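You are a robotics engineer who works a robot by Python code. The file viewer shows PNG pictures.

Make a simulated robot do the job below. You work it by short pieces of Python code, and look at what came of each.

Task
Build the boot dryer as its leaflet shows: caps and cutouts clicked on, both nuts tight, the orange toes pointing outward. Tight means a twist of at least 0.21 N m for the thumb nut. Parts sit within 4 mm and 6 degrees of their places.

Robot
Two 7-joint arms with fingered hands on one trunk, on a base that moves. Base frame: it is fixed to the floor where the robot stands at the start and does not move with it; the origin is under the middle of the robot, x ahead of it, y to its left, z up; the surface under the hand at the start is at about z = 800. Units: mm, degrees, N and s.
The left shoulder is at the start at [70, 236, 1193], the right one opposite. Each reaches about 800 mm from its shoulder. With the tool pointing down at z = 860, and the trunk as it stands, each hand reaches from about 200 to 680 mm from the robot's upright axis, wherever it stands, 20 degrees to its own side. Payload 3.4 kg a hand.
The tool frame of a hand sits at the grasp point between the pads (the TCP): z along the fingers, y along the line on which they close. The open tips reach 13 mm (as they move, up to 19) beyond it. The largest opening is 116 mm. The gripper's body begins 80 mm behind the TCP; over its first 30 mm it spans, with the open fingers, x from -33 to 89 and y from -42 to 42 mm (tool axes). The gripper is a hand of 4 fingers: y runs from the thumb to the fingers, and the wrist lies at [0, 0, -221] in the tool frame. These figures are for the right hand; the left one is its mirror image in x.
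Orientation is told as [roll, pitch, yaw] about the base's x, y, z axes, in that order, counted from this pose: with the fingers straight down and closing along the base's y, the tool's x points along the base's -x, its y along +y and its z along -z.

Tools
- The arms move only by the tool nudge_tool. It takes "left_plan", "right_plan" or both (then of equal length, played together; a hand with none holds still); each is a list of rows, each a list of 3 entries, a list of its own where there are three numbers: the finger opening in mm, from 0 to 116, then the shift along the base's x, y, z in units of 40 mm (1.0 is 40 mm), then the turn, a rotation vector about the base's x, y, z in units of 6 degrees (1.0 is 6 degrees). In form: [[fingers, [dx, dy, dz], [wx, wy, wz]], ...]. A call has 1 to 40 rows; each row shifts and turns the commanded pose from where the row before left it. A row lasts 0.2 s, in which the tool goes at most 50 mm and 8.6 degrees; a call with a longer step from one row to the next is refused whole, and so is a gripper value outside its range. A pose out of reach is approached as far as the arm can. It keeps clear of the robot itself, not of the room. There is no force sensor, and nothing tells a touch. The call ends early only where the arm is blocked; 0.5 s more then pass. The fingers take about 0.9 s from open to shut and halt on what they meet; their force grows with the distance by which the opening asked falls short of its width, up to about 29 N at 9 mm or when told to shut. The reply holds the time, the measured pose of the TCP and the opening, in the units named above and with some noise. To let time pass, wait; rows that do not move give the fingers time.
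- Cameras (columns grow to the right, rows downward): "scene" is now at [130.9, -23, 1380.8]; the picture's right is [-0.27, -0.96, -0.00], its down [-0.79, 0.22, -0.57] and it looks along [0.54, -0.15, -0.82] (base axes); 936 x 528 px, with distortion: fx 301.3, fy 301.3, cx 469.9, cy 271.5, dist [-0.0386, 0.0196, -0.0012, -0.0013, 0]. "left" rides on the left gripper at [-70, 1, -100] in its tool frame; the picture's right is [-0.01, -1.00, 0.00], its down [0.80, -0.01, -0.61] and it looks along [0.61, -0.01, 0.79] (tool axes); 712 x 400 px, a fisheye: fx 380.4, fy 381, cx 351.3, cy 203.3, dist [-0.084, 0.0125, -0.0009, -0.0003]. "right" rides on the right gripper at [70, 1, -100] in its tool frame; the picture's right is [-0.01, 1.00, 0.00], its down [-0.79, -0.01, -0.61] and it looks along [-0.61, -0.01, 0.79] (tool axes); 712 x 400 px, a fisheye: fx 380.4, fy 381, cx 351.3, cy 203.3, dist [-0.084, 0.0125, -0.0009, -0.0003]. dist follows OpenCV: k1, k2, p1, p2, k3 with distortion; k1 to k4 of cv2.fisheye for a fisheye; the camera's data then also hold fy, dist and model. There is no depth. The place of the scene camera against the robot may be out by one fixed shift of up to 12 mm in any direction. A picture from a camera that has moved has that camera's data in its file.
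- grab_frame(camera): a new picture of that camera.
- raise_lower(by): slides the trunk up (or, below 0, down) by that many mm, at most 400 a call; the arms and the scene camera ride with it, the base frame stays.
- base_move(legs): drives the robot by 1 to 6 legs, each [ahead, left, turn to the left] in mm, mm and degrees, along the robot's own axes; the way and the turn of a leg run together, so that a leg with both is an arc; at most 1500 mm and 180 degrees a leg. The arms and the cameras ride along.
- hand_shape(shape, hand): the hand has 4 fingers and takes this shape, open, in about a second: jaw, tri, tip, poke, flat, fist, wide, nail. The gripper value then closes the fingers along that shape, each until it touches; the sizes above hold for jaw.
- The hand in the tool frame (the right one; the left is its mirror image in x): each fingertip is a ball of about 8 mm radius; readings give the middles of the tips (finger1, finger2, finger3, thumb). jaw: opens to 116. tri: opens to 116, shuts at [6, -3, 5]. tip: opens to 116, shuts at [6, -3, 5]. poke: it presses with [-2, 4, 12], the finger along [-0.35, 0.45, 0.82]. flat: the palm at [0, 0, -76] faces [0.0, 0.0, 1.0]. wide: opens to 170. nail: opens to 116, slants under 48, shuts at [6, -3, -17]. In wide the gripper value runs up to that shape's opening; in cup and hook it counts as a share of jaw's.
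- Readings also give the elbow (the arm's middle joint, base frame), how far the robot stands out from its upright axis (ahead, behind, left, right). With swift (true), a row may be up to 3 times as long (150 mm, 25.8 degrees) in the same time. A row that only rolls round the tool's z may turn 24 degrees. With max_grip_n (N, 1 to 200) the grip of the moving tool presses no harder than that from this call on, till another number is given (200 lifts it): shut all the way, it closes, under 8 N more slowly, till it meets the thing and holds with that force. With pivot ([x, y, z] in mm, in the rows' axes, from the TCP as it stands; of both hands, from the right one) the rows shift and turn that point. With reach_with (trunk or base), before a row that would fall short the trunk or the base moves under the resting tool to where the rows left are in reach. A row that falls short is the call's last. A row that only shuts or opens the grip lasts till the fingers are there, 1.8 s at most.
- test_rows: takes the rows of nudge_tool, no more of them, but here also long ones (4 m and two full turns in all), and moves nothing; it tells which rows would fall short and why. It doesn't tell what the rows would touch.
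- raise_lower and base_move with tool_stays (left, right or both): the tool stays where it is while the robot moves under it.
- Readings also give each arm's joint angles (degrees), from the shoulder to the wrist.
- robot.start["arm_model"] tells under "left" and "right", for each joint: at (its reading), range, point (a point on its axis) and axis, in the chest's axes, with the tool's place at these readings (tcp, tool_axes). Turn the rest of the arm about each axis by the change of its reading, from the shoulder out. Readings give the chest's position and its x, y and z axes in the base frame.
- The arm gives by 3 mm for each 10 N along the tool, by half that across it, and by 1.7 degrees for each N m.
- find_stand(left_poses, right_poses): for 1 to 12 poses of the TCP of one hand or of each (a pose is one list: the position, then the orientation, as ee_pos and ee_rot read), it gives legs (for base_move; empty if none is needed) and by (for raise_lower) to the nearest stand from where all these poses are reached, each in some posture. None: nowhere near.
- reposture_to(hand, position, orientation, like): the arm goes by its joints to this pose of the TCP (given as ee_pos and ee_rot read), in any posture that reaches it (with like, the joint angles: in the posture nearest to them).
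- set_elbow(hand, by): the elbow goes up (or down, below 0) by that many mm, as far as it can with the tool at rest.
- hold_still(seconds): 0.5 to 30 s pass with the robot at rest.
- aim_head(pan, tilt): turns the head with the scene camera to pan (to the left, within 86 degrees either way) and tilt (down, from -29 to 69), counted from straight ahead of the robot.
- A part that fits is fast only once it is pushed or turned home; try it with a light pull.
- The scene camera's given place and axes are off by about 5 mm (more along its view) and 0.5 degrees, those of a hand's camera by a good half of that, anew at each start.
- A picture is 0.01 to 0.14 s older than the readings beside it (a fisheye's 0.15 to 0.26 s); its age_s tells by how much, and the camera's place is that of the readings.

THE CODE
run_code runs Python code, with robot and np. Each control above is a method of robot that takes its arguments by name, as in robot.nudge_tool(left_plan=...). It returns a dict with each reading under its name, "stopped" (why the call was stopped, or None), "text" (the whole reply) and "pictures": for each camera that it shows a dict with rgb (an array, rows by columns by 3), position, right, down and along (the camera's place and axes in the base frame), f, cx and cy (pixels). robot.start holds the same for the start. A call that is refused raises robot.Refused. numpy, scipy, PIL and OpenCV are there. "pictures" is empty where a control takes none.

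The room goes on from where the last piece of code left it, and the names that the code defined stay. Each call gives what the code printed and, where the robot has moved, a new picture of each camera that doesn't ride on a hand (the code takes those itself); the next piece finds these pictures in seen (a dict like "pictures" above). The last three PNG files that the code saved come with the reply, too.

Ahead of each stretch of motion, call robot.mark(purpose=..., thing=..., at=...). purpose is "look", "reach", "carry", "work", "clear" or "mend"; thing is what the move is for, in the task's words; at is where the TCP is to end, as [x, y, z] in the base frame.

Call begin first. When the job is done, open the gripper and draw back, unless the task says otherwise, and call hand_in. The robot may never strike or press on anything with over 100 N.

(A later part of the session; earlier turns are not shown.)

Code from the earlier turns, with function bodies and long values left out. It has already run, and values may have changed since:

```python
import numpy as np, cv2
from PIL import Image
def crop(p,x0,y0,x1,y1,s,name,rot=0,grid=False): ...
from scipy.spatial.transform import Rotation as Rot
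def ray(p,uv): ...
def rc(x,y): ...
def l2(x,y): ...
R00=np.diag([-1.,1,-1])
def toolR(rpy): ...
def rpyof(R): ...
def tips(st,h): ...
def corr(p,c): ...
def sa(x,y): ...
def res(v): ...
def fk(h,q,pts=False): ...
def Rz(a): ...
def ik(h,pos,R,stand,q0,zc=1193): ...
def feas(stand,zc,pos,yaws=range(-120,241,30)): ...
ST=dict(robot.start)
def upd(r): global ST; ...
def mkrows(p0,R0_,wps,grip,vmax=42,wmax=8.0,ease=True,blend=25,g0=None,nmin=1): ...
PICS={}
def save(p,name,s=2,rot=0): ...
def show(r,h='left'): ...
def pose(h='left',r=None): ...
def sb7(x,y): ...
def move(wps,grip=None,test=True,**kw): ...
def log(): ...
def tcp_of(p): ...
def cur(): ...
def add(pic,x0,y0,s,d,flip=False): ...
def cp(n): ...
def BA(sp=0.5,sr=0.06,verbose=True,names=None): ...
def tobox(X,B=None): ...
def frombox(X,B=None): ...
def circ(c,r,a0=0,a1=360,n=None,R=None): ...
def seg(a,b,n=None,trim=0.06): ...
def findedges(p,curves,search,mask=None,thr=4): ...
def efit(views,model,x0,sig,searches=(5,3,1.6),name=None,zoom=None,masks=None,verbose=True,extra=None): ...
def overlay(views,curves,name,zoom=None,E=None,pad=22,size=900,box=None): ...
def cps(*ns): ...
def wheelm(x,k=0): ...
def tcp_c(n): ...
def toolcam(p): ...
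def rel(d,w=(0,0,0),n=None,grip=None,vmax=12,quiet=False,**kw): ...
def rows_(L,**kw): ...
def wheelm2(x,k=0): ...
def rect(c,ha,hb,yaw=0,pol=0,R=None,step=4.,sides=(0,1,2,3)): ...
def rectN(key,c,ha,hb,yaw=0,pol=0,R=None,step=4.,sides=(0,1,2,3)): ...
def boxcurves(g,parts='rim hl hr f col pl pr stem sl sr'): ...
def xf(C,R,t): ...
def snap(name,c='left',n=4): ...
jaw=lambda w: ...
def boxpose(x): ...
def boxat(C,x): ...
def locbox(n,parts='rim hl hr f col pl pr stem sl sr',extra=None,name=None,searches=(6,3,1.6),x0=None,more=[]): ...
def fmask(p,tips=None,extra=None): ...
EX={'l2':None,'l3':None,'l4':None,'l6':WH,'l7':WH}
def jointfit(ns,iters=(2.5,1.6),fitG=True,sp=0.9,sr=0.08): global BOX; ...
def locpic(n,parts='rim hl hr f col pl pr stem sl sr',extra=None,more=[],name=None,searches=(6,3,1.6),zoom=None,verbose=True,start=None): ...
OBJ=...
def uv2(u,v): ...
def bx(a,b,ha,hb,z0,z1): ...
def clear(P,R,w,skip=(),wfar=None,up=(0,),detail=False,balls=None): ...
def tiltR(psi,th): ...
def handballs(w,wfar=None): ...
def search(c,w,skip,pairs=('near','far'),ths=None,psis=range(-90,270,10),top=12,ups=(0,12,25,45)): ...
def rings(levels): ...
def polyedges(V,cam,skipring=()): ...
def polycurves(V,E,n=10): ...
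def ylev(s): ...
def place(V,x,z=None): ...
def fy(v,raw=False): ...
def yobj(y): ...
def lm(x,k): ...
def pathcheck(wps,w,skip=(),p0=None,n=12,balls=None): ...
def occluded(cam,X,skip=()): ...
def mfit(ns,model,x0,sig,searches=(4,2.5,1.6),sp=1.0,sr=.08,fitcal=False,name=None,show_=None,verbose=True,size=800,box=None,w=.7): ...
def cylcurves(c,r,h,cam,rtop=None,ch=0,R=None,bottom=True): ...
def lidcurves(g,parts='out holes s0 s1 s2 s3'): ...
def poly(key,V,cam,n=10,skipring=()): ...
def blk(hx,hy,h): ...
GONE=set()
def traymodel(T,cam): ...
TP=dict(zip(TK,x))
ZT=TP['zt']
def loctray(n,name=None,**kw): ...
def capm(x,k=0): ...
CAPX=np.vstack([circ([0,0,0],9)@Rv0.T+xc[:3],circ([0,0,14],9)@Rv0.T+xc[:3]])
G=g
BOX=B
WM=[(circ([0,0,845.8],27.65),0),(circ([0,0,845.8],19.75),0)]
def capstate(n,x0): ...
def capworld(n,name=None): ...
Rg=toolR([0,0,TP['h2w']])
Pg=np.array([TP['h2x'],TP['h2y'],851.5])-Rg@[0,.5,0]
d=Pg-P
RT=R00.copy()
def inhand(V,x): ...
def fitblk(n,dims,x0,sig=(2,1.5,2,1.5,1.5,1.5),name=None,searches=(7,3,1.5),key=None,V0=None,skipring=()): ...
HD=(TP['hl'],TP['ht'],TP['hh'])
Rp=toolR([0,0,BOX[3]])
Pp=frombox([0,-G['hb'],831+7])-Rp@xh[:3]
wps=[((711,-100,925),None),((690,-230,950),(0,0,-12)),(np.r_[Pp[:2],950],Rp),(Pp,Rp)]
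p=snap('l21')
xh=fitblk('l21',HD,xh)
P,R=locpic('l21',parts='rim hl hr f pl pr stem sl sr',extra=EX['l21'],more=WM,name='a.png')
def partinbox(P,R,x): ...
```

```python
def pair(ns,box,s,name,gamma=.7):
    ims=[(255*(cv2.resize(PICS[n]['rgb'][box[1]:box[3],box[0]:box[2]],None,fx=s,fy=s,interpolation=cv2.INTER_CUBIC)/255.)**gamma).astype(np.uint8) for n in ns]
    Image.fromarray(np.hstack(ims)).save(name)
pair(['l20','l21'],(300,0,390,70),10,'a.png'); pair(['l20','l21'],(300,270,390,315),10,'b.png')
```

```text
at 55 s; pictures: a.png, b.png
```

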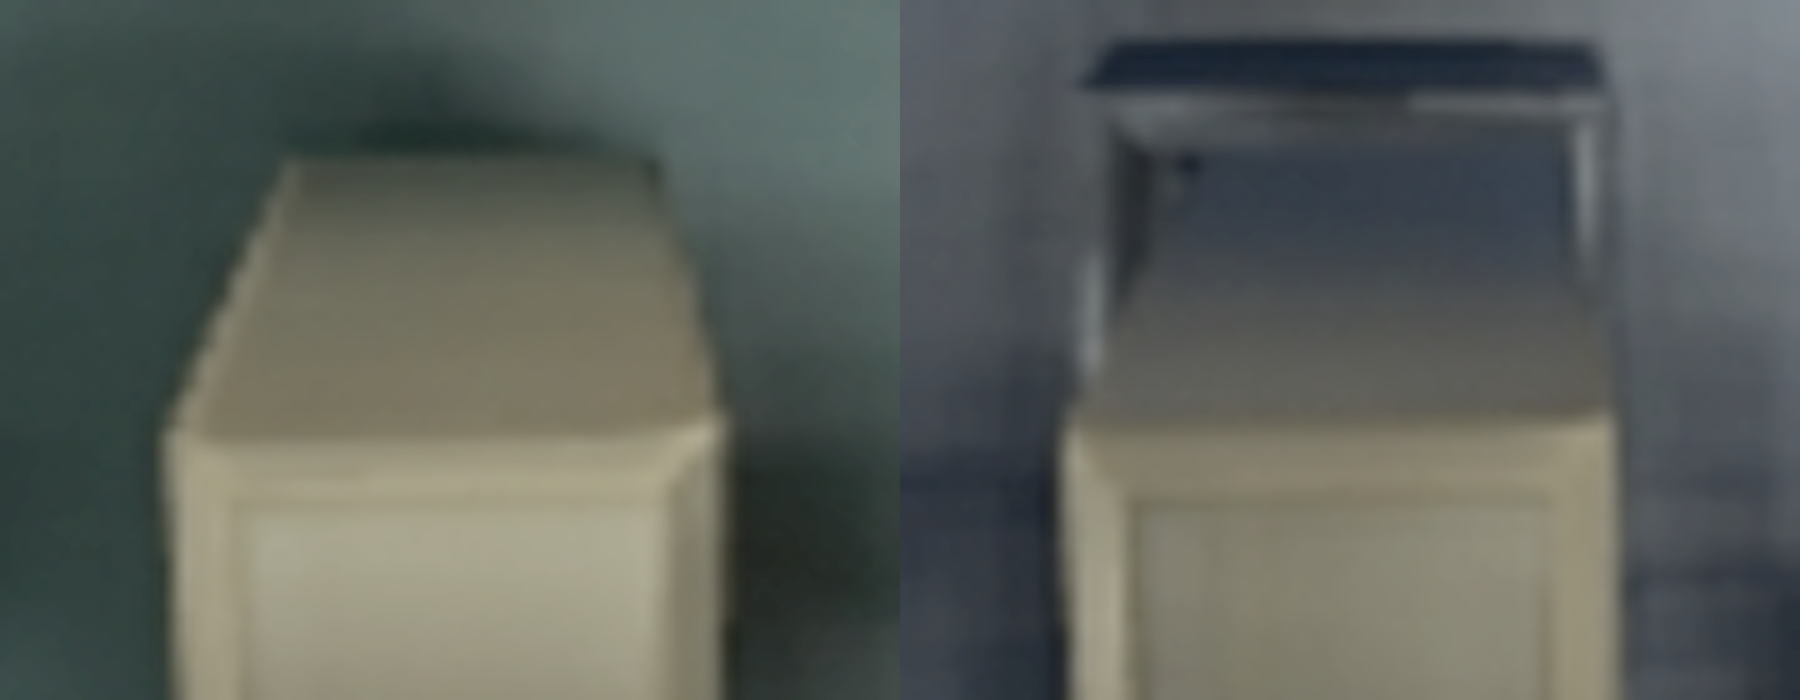

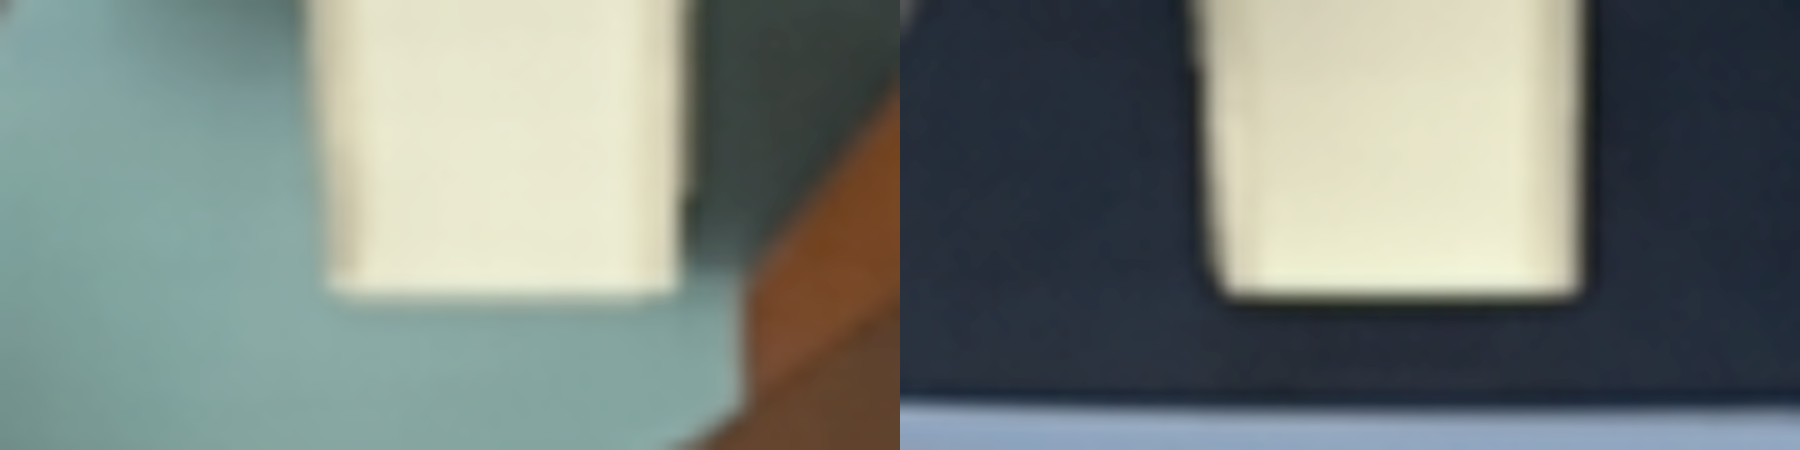

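```python
xh=fitblk('l20',HD,[0.7,.8,45,0,-.2,1.7],sig=(2,1.5,.6,.5,.2,1.5),searches=(3,1.5))
def align(P,R,x,target,tyaw=0,dz=0,tilt=True):
    "shift and turn of the TCP that bring the part's origin over target (box frame)"
    Rw=R@RT@Rot.from_rotvec(x[3:6],degrees=True).as_matrix(); w=Rot.from_matrix(Rz(BOX[3]+tyaw)@Rw.T).as_rotvec(degrees=True)
    if not tilt: w[:2]=0
    R2=Rot.from_rotvec(w,degrees=True).as_matrix()@R; c=P+R2@x[:3]; t=frombox([target[0],target[1],0])
    d=np.r_[t[:2]-c[:2],dz]; print('part',partinbox(P,R,x),'-> d',d,'w',w); return d,w
d,w=align(P,R,xh,(0,-G['hb']),dz=-4)
rows_([(0,d,w,2)])
p=snap('l22'); P,R=locpic('l22',parts='rim hl hr f pl pr stem sl sr',extra=EX['l21'],more=WM); print(partinbox(P,R,xh))
overlay([cp('l22')],[xf(rect([0,-G['hb'],G['zs']],50.5,7.5),Rz(BOX[3]),BOX[:3])+[c@R.T+P for c in [inhand(c,xh) for c,_ in rect([0,0,0],HD[0],HD[1])]]],'a.png',box=(290,0,400,90))
```

```text
fit [ 0.82  0.81 44.44 -0.13 -0.41  1.69] n 112 med|r| 0.11 inl 0.88
part (array([  2.08, -84.2 , 838.13]), array([-0.38, -0.71,  1.83])) -> d [-0.48  2.46 -4.  ] w [ 0.66  0.46 -1.83]
t 56.1 stop None |pos [602.6, -492.5, 878.1] rot [0.2, 0.4, -28.9] w 11.6 
  q [79.6, 64.6, -92.3, 69.9, -90.0, 77.7, -44.5] elb [491.6, -213.2, 1165.9] chest [-18.5, -186.8, 1193.6]
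  cam tcp [ 601.28 -492.72  877.94] [  0.18   0.41 -28.94]
l22 pc [-0.41 -1.4  -1.35  0.06  0.18 -0.14] n 372 med 0.36 tcp in box [  1.56 -82.31 878.08] [  0.12   0.35 -28.71]
(array([  0.49, -81.38, 833.65]), array([-0.01, -0.06,  0.13]))
at 56 s; pictures: scene, a.png
```

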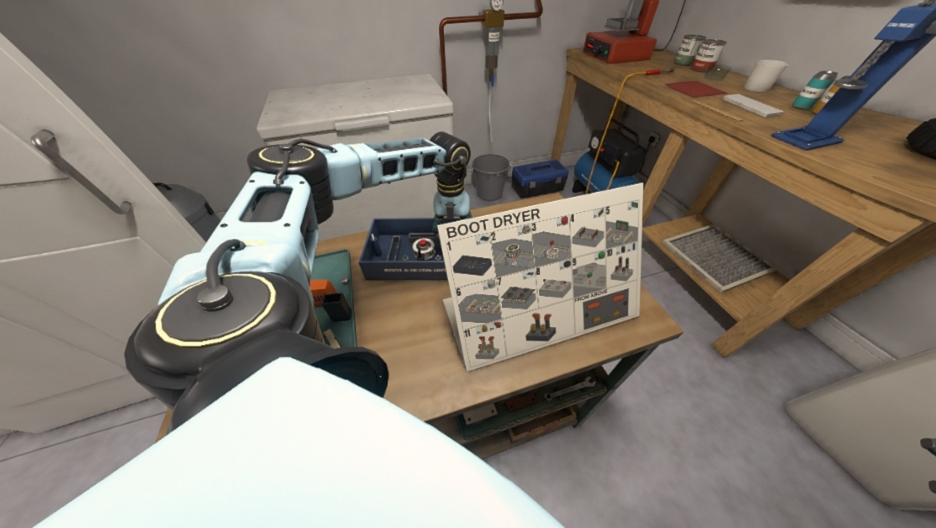

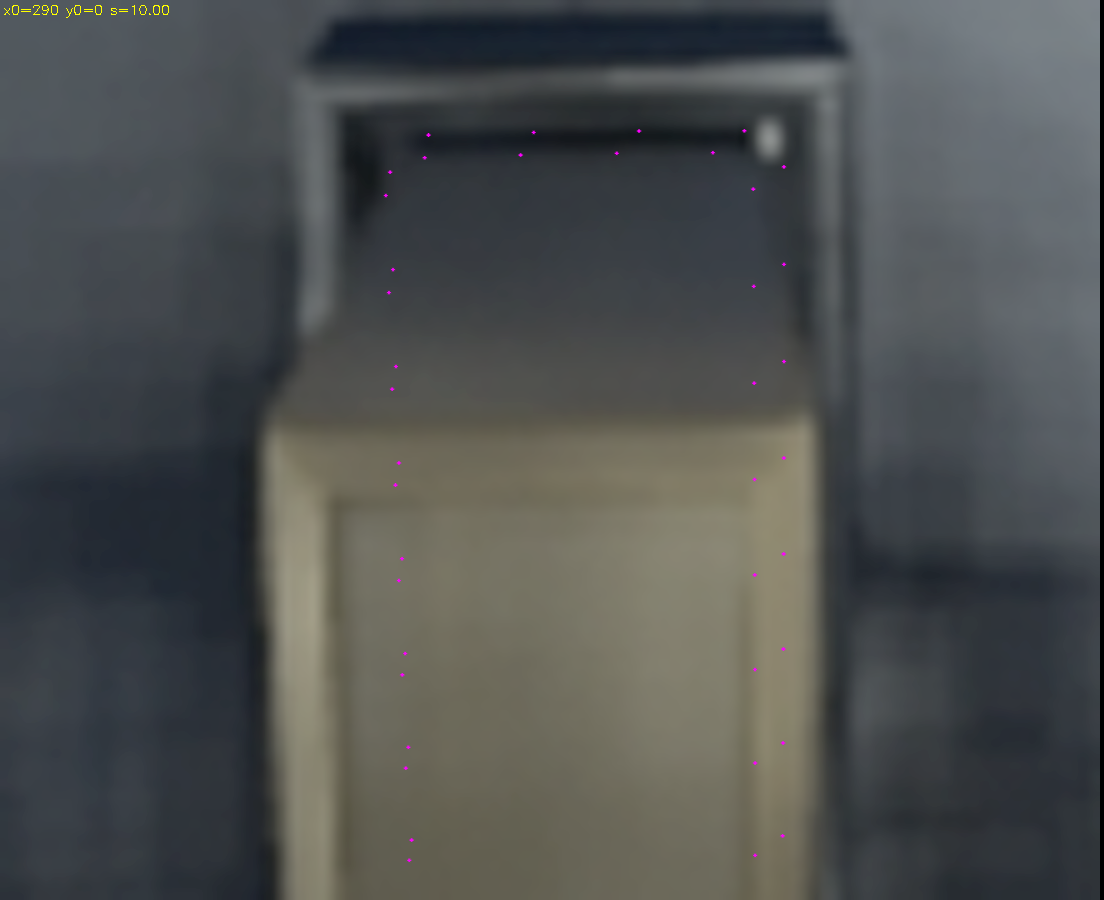

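```python
q=cp('l10'); db=ray(q,(250,205.3))[0]@Rz(BOX[3]); o=tobox(q['position']); ZF=(o+db*(-79.8-o[0])/db[0])[2]; print('floor',ZF)
d,w=align(P,R,xh,(0,-G['hb']),dz=-1.5,tilt=False)
rows_([(0,d,w*0,1),(0,(0,0,-6),(0,0,0),2),(0,(0,0,-(833.65-7.5-ZF)+3),(0,0,0),2),(0,(0,0,-4),(0,0,0),2)])
p=snap('l23'); P,R=locpic('l23',parts='rim hl hr f pl pr stem sl sr',extra=EX['l21'],more=WM); print(partinbox(P,R,xh)); save(p,'a.png',1.6)
```

```text
floor 813.1397290182947
part (array([  0.49, -81.38, 833.65]), array([-0.01, -0.06,  0.13])) -> d [-0.68 -0.25 -1.5 ] w [ 0.    0.   -0.13]
t 57.8 stop None |pos [600.4, -492.9, 856.7] rot [0.1, 0.3, -28.7] w 11.6 
  q [77.3, 63.3, -92.7, 68.2, -90.0, 75.1, -44.8] elb [489.2, -217.2, 1157.2] chest [-19.1, -186.6, 1193.7]
  cam tcp [ 599.42 -493.33  858.85] [  0.13   0.39 -28.8 ]
l23 pc [-1.28 -2.36 -1.18  0.09  0.02  0.1 ] n 355 med 0.36 tcp in box [  0.91 -82.52 858.23] [  0.06   0.3  -28.86]
(array([ -0.12, -81.64, 813.8 ]), array([-0.07, -0.11, -0.02]))
at 58 s; pictures: scene, a.png
```

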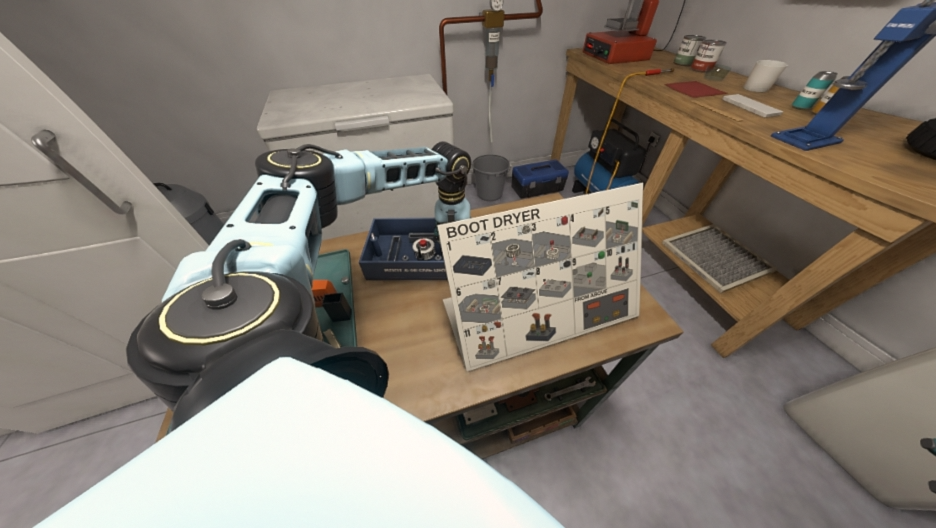

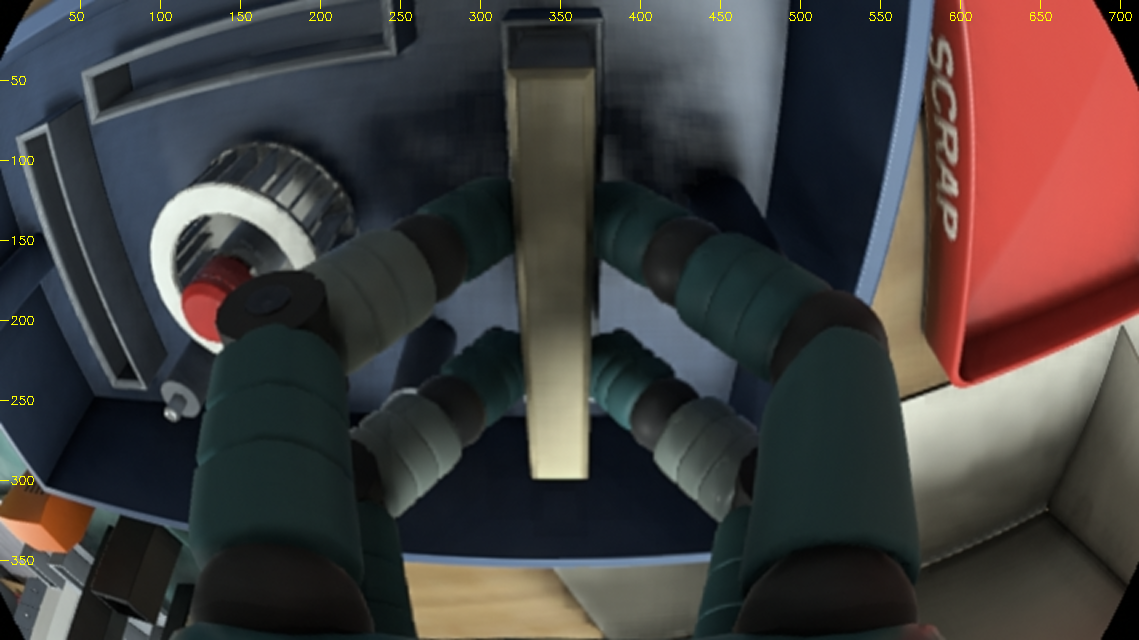

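```python
robot.mark(purpose='clear',thing='heater',at=[610,-480,990])
rows_([(28,(0,0,1.5),(0,0,0),2),(28,(0,0,25),(0,0,0),1),(28,(0,0,42),(0,0,0),1),(28,(12,0,42),(0,0,0),1),(28,(12,0,22),(0,0,0),1)],max_grip_n=200)
OBJ['H2']=[bx(0,-G['hb'],49.5,7,813,863)]
def sync():
    for k,(hx,hy,h) in dict(h1=('hl','ht','hh'),t1=('tl','tw','th'),t2=('tl','tw','th'),s1=('tl','tw','sh'),s2=('tl','tw','sh')).items():
        if k in OBJ: OBJ[k]=[(TP[k+'x'],TP[k+'y'],TP[hx],TP[hy],TP[k+'w'],ZT,ZT+TP[h])]
    for k in ('y1','y2'):
        if k in OBJ: OBJ[k]=yobj([TP[k+'x'],TP[k+'y'],TP[k+'w']])
sync(); OBJ['floor']=[(550,0,600,900,0,700,ZT)]
hw=TP['h1w']; ax=np.array([np.cos(np.radians(hw)),np.sin(np.radians(hw)),0]); hc=np.array([TP['h1x'],TP['h1y'],0])
out=[]
for flip in (0,180):
  for th in (0,10,15,20,25):
    for s in (0,-8,-14,-20,-25):
        R=tiltR(hw+flip,th if flip else -th); mid=hc+ax*s+[0,0,ZT+43-19*np.sin(np.radians(th))-(4 if th==0 else 0)]; P=mid-R@[0,.5,5]
        c=clear(P,R,24,skip=('h1',),up=(0,20,40,70,100),detail=True); out.append((c[0][1],flip,th,s,c))
for o in out:
    if o[0]>0: print(o[1:])
p=snap('l24'); save(p,'a.png',1.8)
```

```text
t 60.2 stop None |pos [624.5, -491.2, 991.5] rot [0.0, 0.6, -28.8] w 26.9 
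  q [93.1, 64.9, -90.8, 66.1, -89.4, 92.6, -48.7] elb [494.0, -215.4, 1201.9] chest [-19.5, -187.6, 1193.6]
  cam tcp [ 624.6  -491.14  990.96] [ -0.02   0.55 -28.88]
(0, 0, -20, [('t1', 1.0), ('rim', 21.9), ('o1', 24.9)])
(0, 0, -25, [('t1', 3.6), ('o1', 20.8), ('rim', 21.9)])
(0, 10, -14, [('t1', 2.0), ('rim', 19.6), ('o1', 24.0)])
(0, 10, -20, [('t1', 7.8), ('o1', 19.2), ('rim', 20.0)])
(0, 10, -25, [('t1', 11.9), ('o1', 15.4), ('rim', 20.5)])
(0, 15, -14, [('t1', 4.9), ('rim', 16.4), ('o1', 19.7)])
(0, 15, -20, [('t1', 10.5), ('o1', 15.2), ('rim', 16.8)])
(0, 15, -25, [('o1', 11.6), ('t1', 15.1), ('rim', 17.3)])
(0, 20, -8, [('t1', 2.1), ('rim', 13.0), ('o1', 19.4)])
(0, 20, -14, [('t1', 7.4), ('rim', 13.2), ('o1', 15.1)])
(0, 20, -20, [('o1', 10.8), ('t1', 12.7), ('rim', 13.7)])
(0, 20, -25, [('o1', 7.2), ('rim', 14.3), ('t1', 16.9)])
(0, 25, -8, [('t1', 4.5), ('rim', 9.9), ('o1', 14.7)])
(0, 25, -14, [('t1', 9.4), ('o1', 10.2), ('rim', 10.2)])
(0, 25, -20, [('o1', 6.0), ('rim', 10.7), ('t1', 14.2)])
(0, 25, -25, [('o1', 2.9), ('rim', 11.4), ('t1', 18.1)])
(180, 0, -20, [('t1', 1.0), ('rim', 21.9), ('o1', 24.4)])
(180, 0, -25, [('t1', 5.5), ('o1', 20.3), ('rim', 21.9)])
(180, 10, -14, [('t1', 1.8), ('rim', 19.5), ('o1', 23.5)])
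(180, 10, -20, [('t1', 7.6), ('o1', 18.8), ('rim', 19.8)])
(180, 10, -25, [('t1', 12.5), ('o1', 15.0), ('rim', 20.2)])
(180, 15, -14, [('t1', 4.6), ('rim', 16.3), ('o1', 19.2)])
(180, 15, -20, [('t1', 10.1), ('o1', 14.8), ('rim', 16.6)])
(180, 15, -25, [('o1', 11.1), ('t1', 14.8), ('rim', 17.1)])
(180, 20, -8, [('t1', 1.7), ('rim', 12.9), ('o1', 18.9)])
(180, 20, -14, [('t1', 6.9), ('rim', 13.1), ('o1', 14.7)])
(180, 20, -20, [('o1', 10.4), ('t1', 12.1), ('rim', 13.5)])
(180, 20, -25, [('o1', 6.7), ('rim', 14.0), ('t1', 16.3)])
(180, 25, -8, [('t1', 3.9), ('rim', 9.8), ('o1', 14.2)])
(180, 25, -14, [('t1', 8.8), ('o1', 9.7), ('rim', 10.0)])
(180, 25, -20, [('o1', 5.6), ('rim', 10.5), ('t1', 13.5)])
(180, 25, -25, [('o1', 2.4), ('rim', 11.0), ('t1', 17.5)])
at 60 s; pictures: scene, a.png
```

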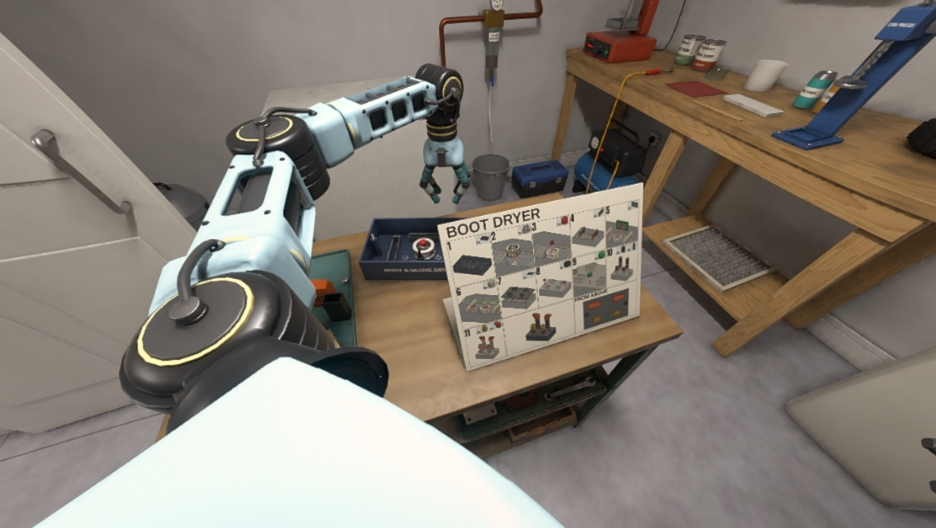

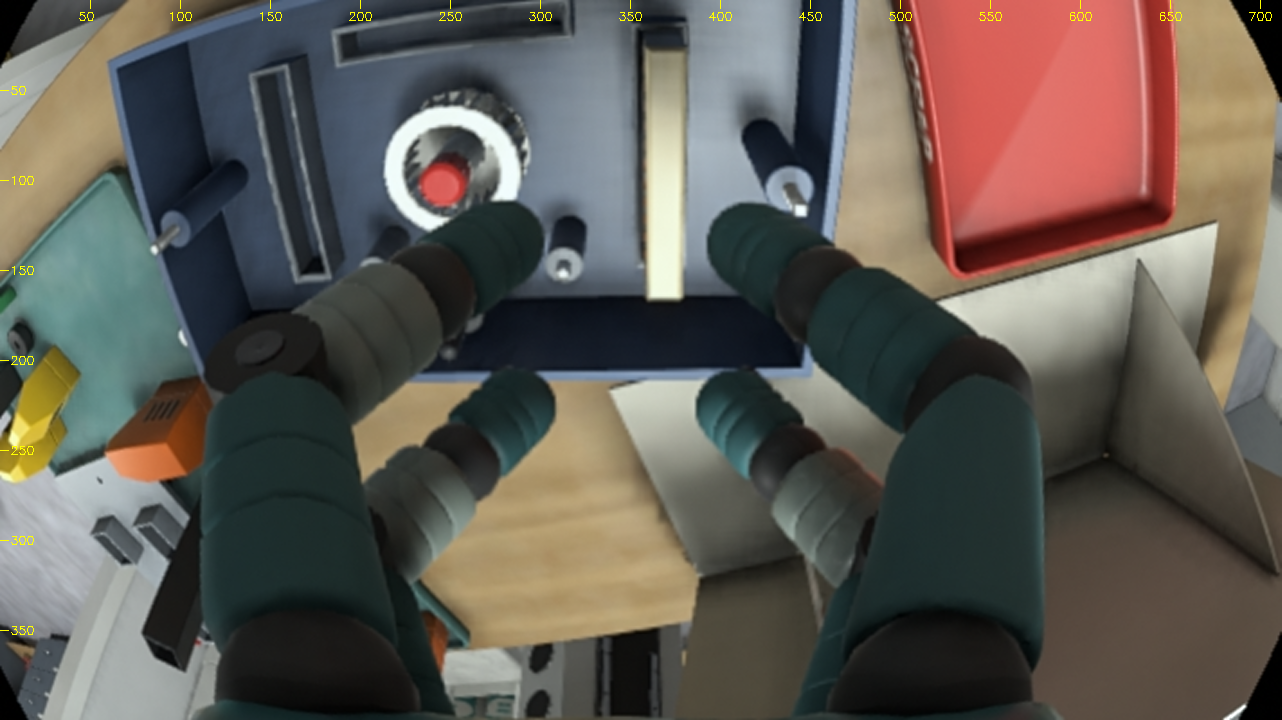

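```python
Rg=tiltR(hw,-12); Pg=hc+ax*-19+[0,0,ZT+42-19*np.sin(np.radians(12))]-Rg@[0,.5,5]
robot.mark(purpose='reach',thing='second heater',at=list(Pg))
def base_to(x,y,hd=None,**kw):
    bx_,by_,h=ST['robot x, y, heading']; d=Rz(h).T@np.array([x-bx_,y-by_,0]); t=0 if hd is None else hd-h
    if abs(t)>0.05:
        th=np.radians(t); V=np.array([[np.sin(th),-(1-np.cos(th))],[1-np.cos(th),np.sin(th)]])/th; d[:2]=np.linalg.solve(V,d[:2])
    r=upd(robot.base_move(legs=[[float(d[0]),float(d[1]),float(t)]],**kw)); log(); print('base',r['robot x, y, heading'],r['stopped'],'chest',r['chest position'],'tcp',cur()[0].round(1)); return r
print(ST['robot x, y, heading'])
STB=tuple(ST['robot x, y, heading'][:2])
base_to(STB[0]-78,STB[1]+291)
wps=[((440,-190,985),tiltR(0,-8)),(Pg+[0,0,90],Rg),(Pg+[0,0,40],Rg)]
print(pathcheck(wps,28))
move(wps,grip=26,vmax=36)
p=snap('l25'); P,R=loctray('l25',name='a.png',size=1000)
```

```text
[-20.2, -182.2, -68.7]
base [-96.5, 101.1, -69.2] None chest [-92.7, 98.4, 1194.1] tcp [ 549.7 -206.2  991.1]
([('t1', 7.8), ('h1', 59.3), ('o1', 60.3)], array([ 415., -160.,  931.]))
t 64.8 stop None |pos [416.6, -162.7, 892.5] rot [0.0, -12.3, 10.8] w 26.2 
  q [82.0, 75.7, -96.2, 112.1, -108.1, 83.5, 28.9] elb [426.2, 123.9, 1177.2] chest [-92.3, 98.7, 1193.2]
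  rows 8 cam-based tcp [ 417.32 -162.53  891.59] [  0.01 -12.07  10.86] err [ 2.37 -2.13  1.76]
l25 [ 0.17 -0.51 -1.46 -0.09 -0.12 -0.1 ] n 88 med 0.25
  tcp [ 418.19 -162.27  892.77] [  0.16 -11.97  10.87]
at 65 s; pictures: scene, a.png
```

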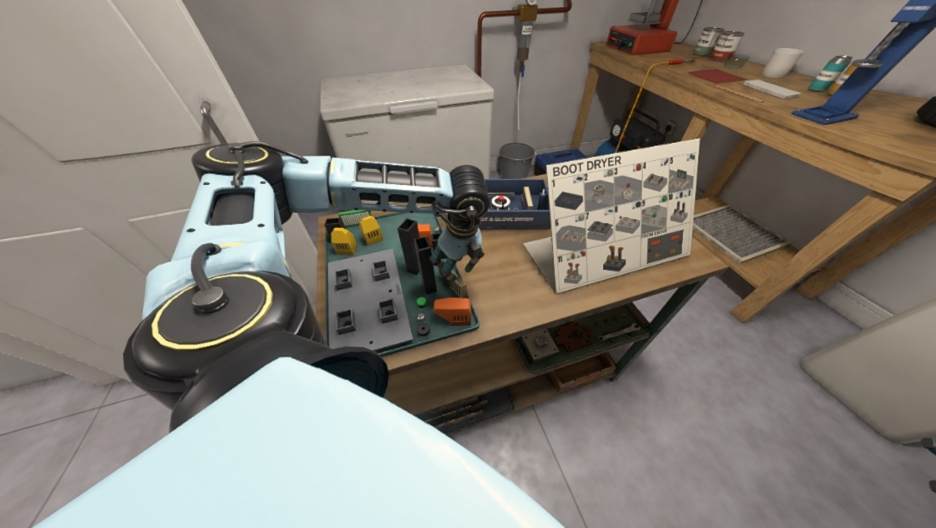

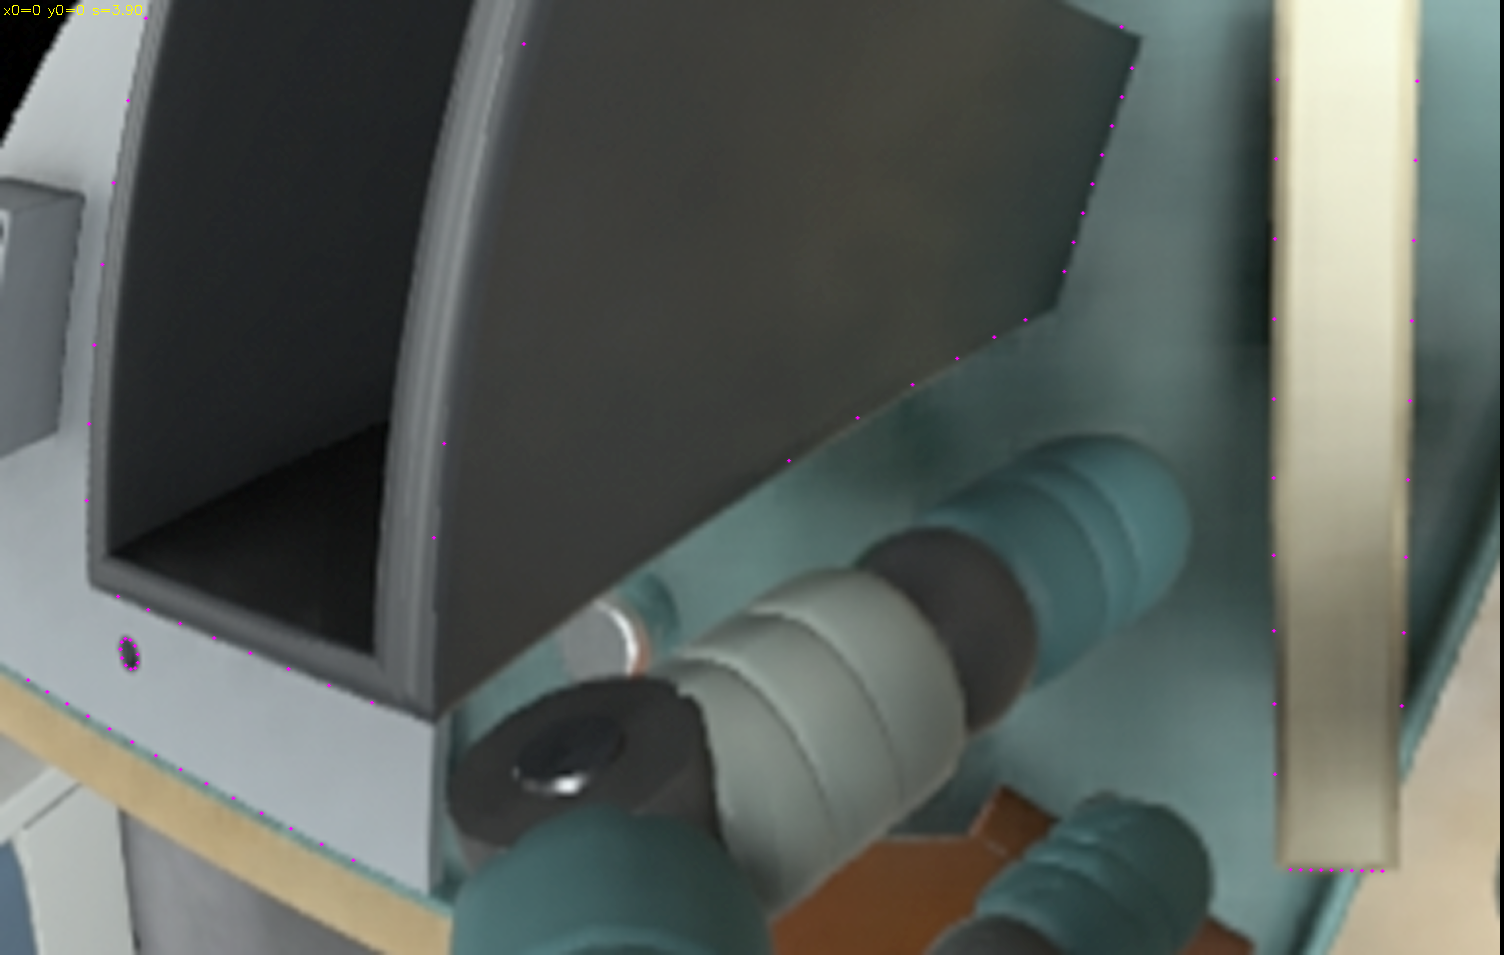

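```python
d=Pg-P; print(d)
rows_([(26,(d[0],d[1],-14),(0,0,0),1),(26,(0,0,d[2]+14),(0,0,0),2),(0,(0,0,0),(0,0,0),1)],max_grip_n=20)
print(ST['left_fingertips'])
GONE.add('h1')
p=snap('l26'); EX['l26']=None; P,R=loctray('l26')
def worldpose_to_hand(P,R,c,yaw):
    return np.r_[R.T@(np.array(c)-P),Rot.from_matrix(RT.T@R.T@Rz(yaw)).as_rotvec(degrees=True)]
x0=worldpose_to_hand(P,R,hc+[0,0,ZT],hw); print(x0)
xh=fitblk('l26',HD,x0,sig=(1.5,2,.5,1,.3,2),name='b.png')
```

```text
[ -3.24   1.86 -42.94]
t 67.1 stop None |pos [413.1, -159.0, 848.1] rot [-0.1, -12.1, 10.7] w 9.2 
  q [80.7, 73.5, -102.5, 109.9, -111.3, 76.8, 31.4] elb [426.1, 113.8, 1169.9] chest [-92.0, 98.4, 1193.0]
  cam tcp [ 412.93 -159.42  847.68] [  0.03 -12.09  10.66]
[[-19.0, 13.7, 4.0], [18.9, 13.1, 3.5], [19.1, -10.0, 3.5], [-17.5, -10.8, 4.0]]
l26 [-0.03 -1.92 -0.99 -0.04  0.03 -0.01] n 26 med 0.22
  tcp [ 414.97 -159.03  847.79] [  0.01 -12.05  10.69]
[-10.79  -0.84  44.13  -0.    12.05   0.03]
fit [-11.5   -0.82  44.21   0.12  12.05   0.62] n 16 med|r| 0.03 inl 0.94
at 67 s; pictures: scene, b.png
```

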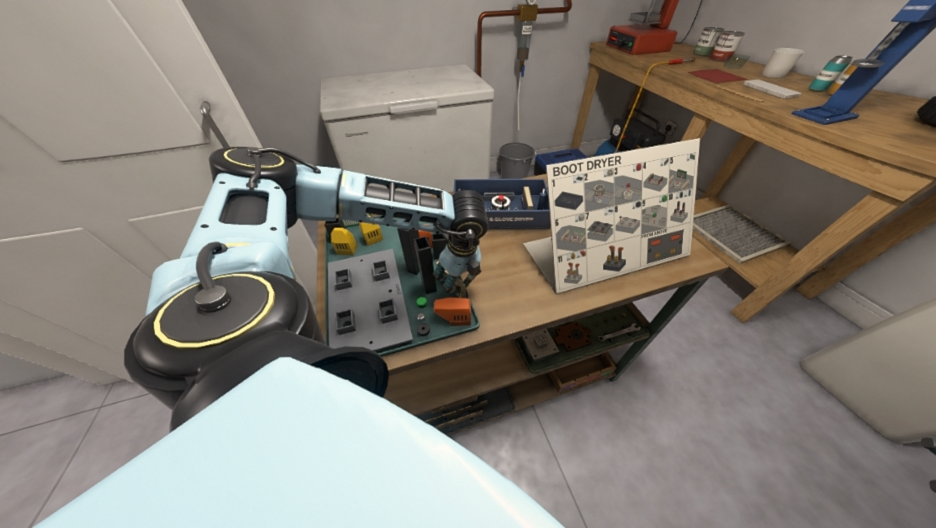

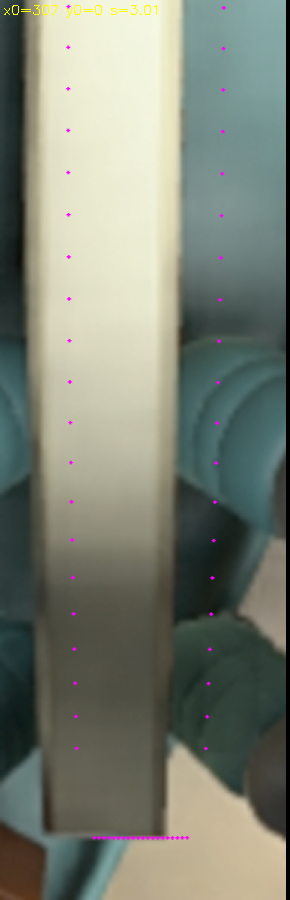

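```python
pair(['l20','l26'],(300,60,390,290),4.3,'a.png',gamma=.6)
q=toolcam(PICS['l26']); V0=blk(*HD)
def topm(x,k=0):
    V=inhand(V0,x); return polycurves(V,[((1,i),(1,(i+1)%4)) for i in range(4)],n=20)
xt=efit(q,topm,x0+[0,3.4,0,0,0,0],(1.5,2,.5,.01,.3,2),searches=(6,3,1.5),masks=[fmask(q)],name='b.png')
P5,R5=tcp_c('l25'); print(worldpose_to_hand(P5,R5,hc+[0,0,ZT],hw))
q=toolcam(PICS['l25']); efit(q,topm,worldpose_to_hand(P5,R5,hc+[0,0,ZT],hw),(1.5,2,.5,.01,.3,2),searches=(6,3,1.5),masks=[fmask(q)]);
```

```text
fit [-11.44   2.98  44.22  -0.    12.06   0.44] n 38 med|r| 0.15 inl 0.89
[ 0.99  2.64 87.6  -0.17 11.97 -0.17]
fit [ 0.56  2.65 87.4  -0.17 11.99 -0.03] n 59 med|r| 0.27 inl 0.8
at 67 s; pictures: a.png, b.png
```

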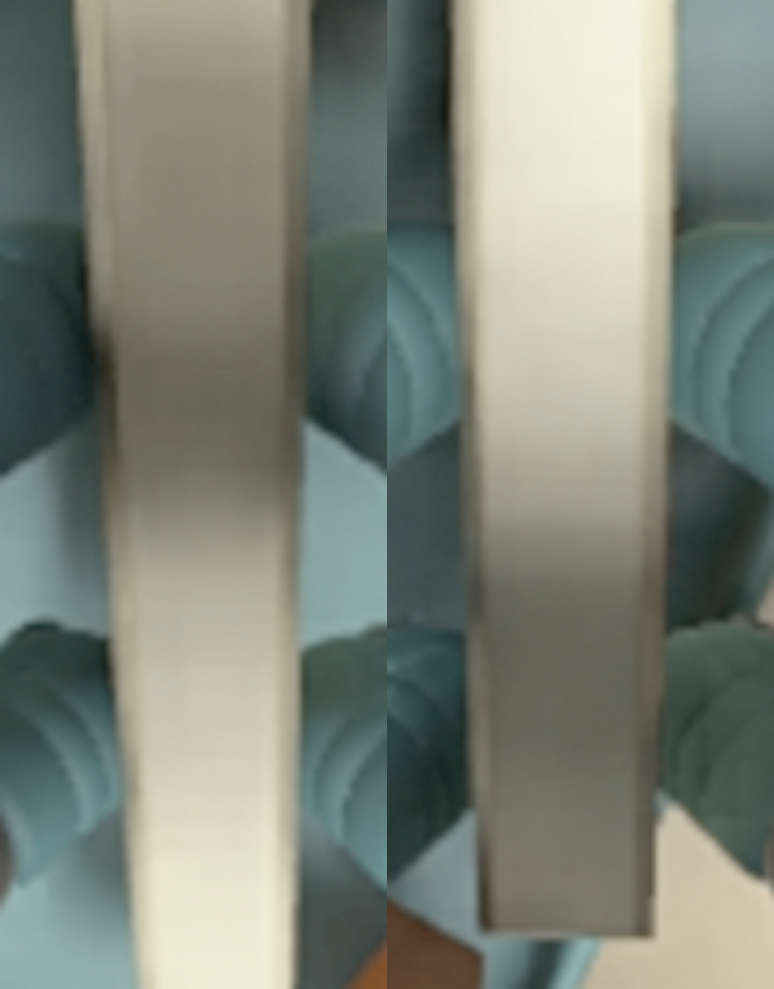

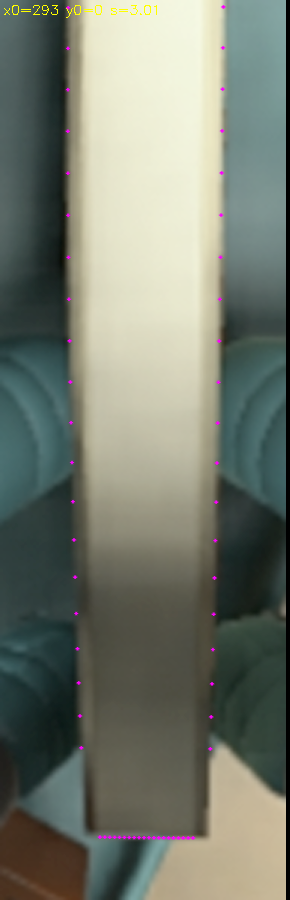

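```python
robot.mark(purpose='mend',thing='second heater',at=list(Pg))
rel((0,0,0),grip=23,max_grip_n=200)
p=snap('l27'); q=toolcam(p)
xt=efit(q,topm,x0+[0,1.5,0,0,0,0],(1.5,2,.5,.01,.3,2),searches=(9,5,3,1.5),masks=[fmask(q)],name='b.png'); print(ST['left_fingertips']); save(p,'a.png')
```

```text
t 68.5 stop None |pos [412.9, -159.1, 848.6] rot [-0.1, -12.1, 10.7] w 24.2 
  q [80.7, 73.5, -102.5, 109.9, -111.3, 76.8, 31.4] elb [426.1, 113.8, 1169.9] chest [-92.3, 98.5, 1193.1]
  cam tcp [ 412.72 -159.52  848.16] [  0.   -12.13  10.66]
fit [-12.06   0.88  44.44  -0.    12.08   0.21] n 58 med|r| 0.19 inl 0.97
[[-19.0, 20.5, 5.4], [18.9, 20.0, 5.1], [18.8, -20.6, 5.2], [-17.9, -18.7, 4.3]]
at 69 s; pictures: scene, b.png, a.png
```

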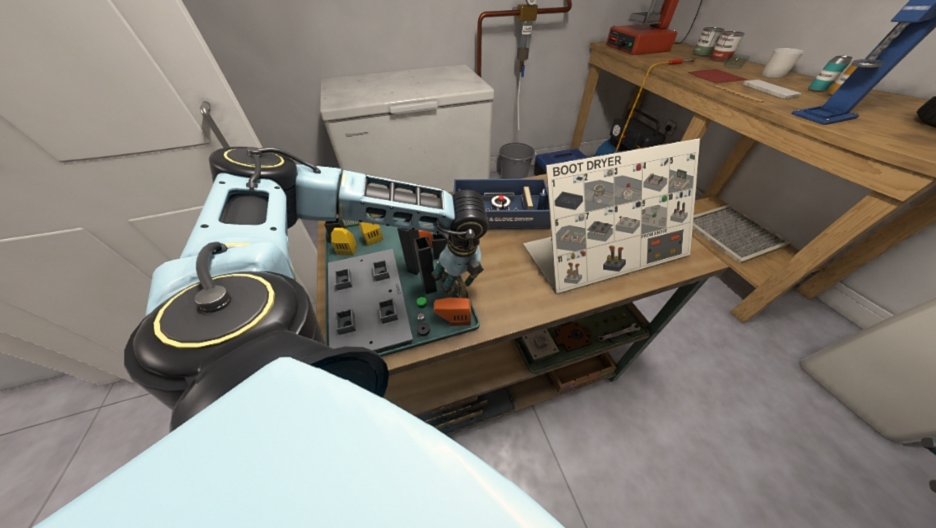

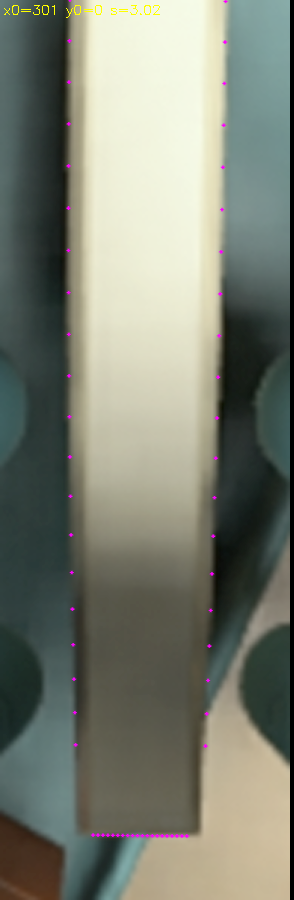

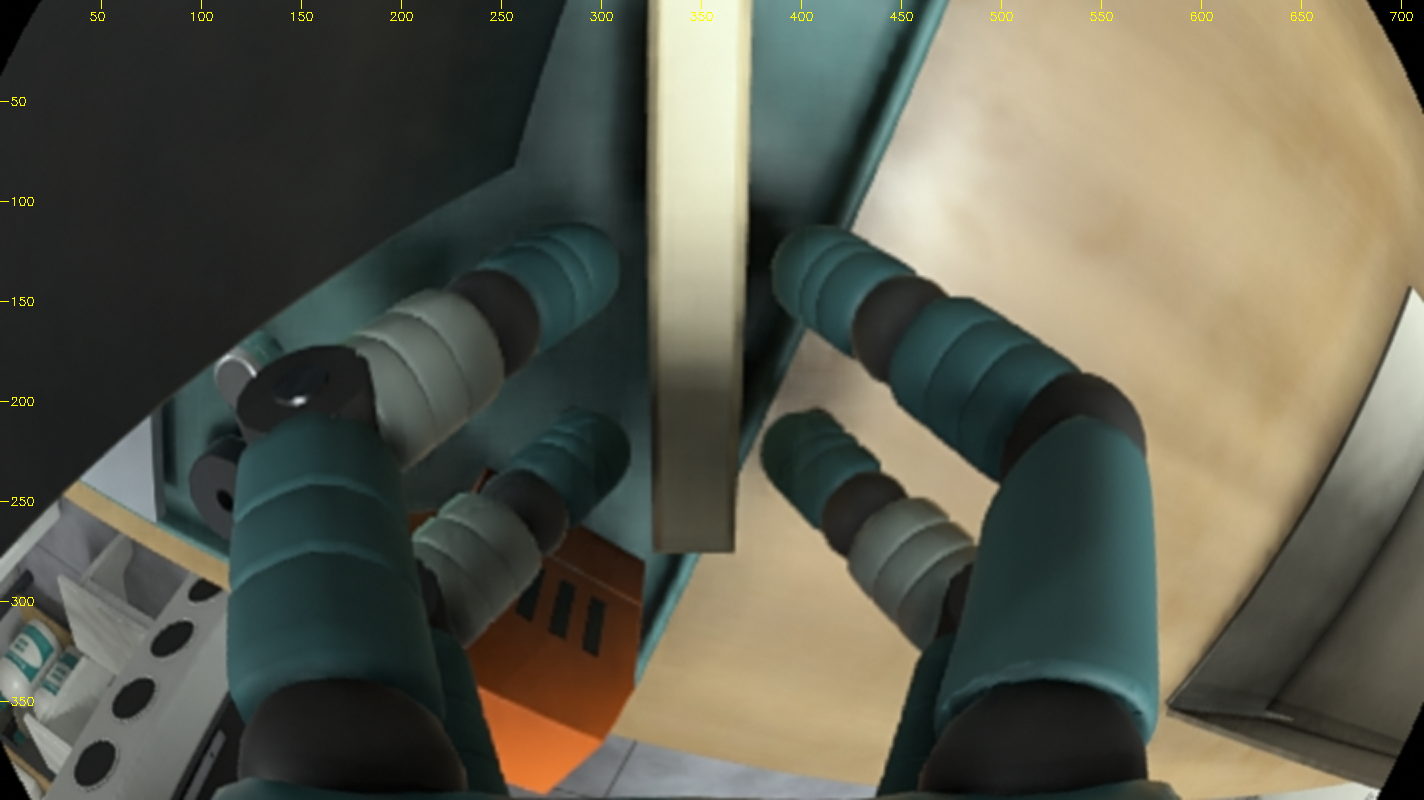

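```python
xup=xt.copy()
rel((0,0,0),grip=8,max_grip_n=6); print(ST['left_fingertips'])
p=snap('l28'); q=toolcam(p)
xt=efit(q,topm,xup,(1.5,2,.5,.01,.3,2),searches=(9,5,3,1.5),masks=[fmask(q)])
rel((0,0,0),grip=8,max_grip_n=200); print(ST['left_fingertips'])
p=snap('l29'); q=toolcam(p)
xt=efit(q,topm,xt,(1.5,2,.5,.01,.3,2),searches=(9,5,3,1.5),masks=[fmask(q)])
```

```text
t 69.7 stop None |pos [413.0, -158.9, 848.2] rot [-0.1, -12.1, 10.7] w 12.7 
  q [80.7, 73.5, -102.5, 109.9, -111.3, 76.8, 31.4] elb [426.1, 113.8, 1169.9] chest [-92.1, 98.4, 1193.0]
  cam tcp [ 412.87 -159.29  847.89] [  0.02 -12.11  10.66]
[[-18.8, 13.1, 4.3], [19.2, 13.4, 3.3], [20.0, -12.6, 4.0], [-17.9, -12.4, 3.5]]
fit [-11.56   1.02  44.12  -0.    12.04   0.07] n 40 med|r| 0.15 inl 1.0
t 70.6 stop None |pos [414.0, -158.2, 848.2] rot [-0.1, -12.1, 10.7] w 12.8 
  q [80.6, 73.7, -102.5, 110.0, -111.3, 76.7, 31.3] elb [426.1, 113.8, 1169.9] chest [-92.1, 98.4, 1193.1]
  cam tcp [ 414.53 -158.07  848.39] [ -0.04 -11.98  10.71]
[[-18.8, 13.1, 4.3], [19.2, 13.4, 3.3], [19.2, -11.9, 4.2], [-17.7, -11.5, 2.9]]
fit [-11.38   1.46  43.79  -0.    12.01  -0.34] n 40 med|r| 0.19 inl 0.78
at 71 s; pictures: scene
```

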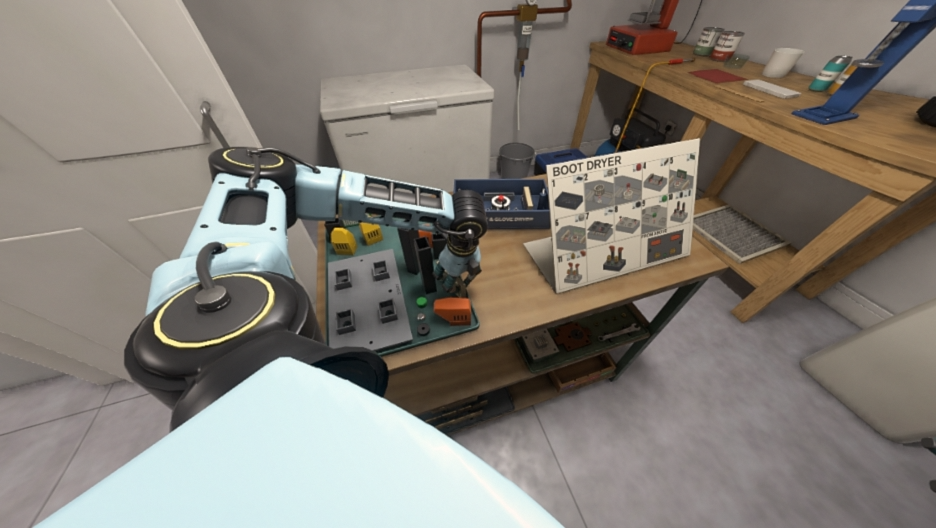

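```python
xh=np.array([-11.6,.8,44.1,-0.8,12.03,-0.3]); OBJ.pop('h1')
print(inhand(np.array([[0,0,49.3]]),xh))
robot.mark(purpose='carry',thing='second heater',at=list(frombox([-19,G['hb'],855])))
wps=[((414,-162,900),None),((425,-200,945),None),((555,-220,950),tiltR(-12,-12))]
print(pathcheck(wps,14)); move(wps,vmax=38,blend=24)
base_to(12,-12)
Rp=Rz(BOX[3])@(RT@Rot.from_rotvec(xh[3:],degrees=True).as_matrix()).T; Pp=frombox([0,G['hb'],831+7])-Rp@xh[:3]
print(clear(Pp-[0,0,25],Rp,28,detail=True))
move([(Pp+[0,0,40],Rp),(Pp,Rp)],vmax=30)
p=snap('l30'); q=toolcam(p); xt=efit(q,topm,xh,(1.,1,.3,.01,.2,1),searches=(5,3,1.5),masks=[fmask(q)])
EX['l30']=inhand(blk(*HD),xh).reshape(-1,3)
P,R=locpic('l30',parts='rim hl f pl pr stem sl sr',extra=EX['l30'],more=WM,name='a.png',searches=(8,4,2,1.6)); print(partinbox(P,R,xt))
```

```text
[[-21.88   1.46  -4.11]]
([('t1', 8.1), ('o1', 19.2), ('rim', 20.3)], array([ 414., -158.,  853.]))
t 72.8 stop None |pos [555.5, -221.5, 947.5] rot [-0.1, -12.1, -11.7] w 12.8 
  q [87.8, 67.4, -91.9, 77.6, -101.2, 81.3, -21.2] elb [422.3, 82.4, 1188.2] chest [-91.8, 98.3, 1193.1]
  rows 8 cam-based tcp [ 554.9  -222.05  947.13] [ -0.03 -11.95 -11.71] err [-0.1  -2.05 -2.87]
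base [16.3, -16.2, -68.9] None chest [16.9, -15.6, 1192.3] tcp [ 664.3 -337.3  946.8]
[('box', -4.1), ('wheel', 24.2), ('floor', 29.7)]
t 76.3 stop None |pos [658.2, -336.7, 880.1] rot [0.8, -12.2, -27.0] w 12.9 
  q [80.0, 67.1, -93.8, 77.3, -101.9, 69.9, -34.1] elb [532.9, -31.9, 1166.2] chest [16.2, -15.2, 1193.8]
  rows 5 cam-based tcp [ 656.62 -335.46  879.81] [  0.86 -12.22 -26.92] err [-1.09  3.32  1.11]
fit [-10.89   0.26  44.08  -0.8   12.05   0.17] n 40 med|r| 0.16 inl 0.95
l30 pc [ 1.7  -2.05 -1.72 -0.02 -0.11  0.11] n 228 med 0.23 tcp in box [-20.44  81.44 880.5 ] [  0.91 -12.2  -27.09]
(array([ -0.48,  82.43, 839.72]), array([ 0.08, -0.16,  0.35]))
at 76 s; pictures: scene, a.png
```

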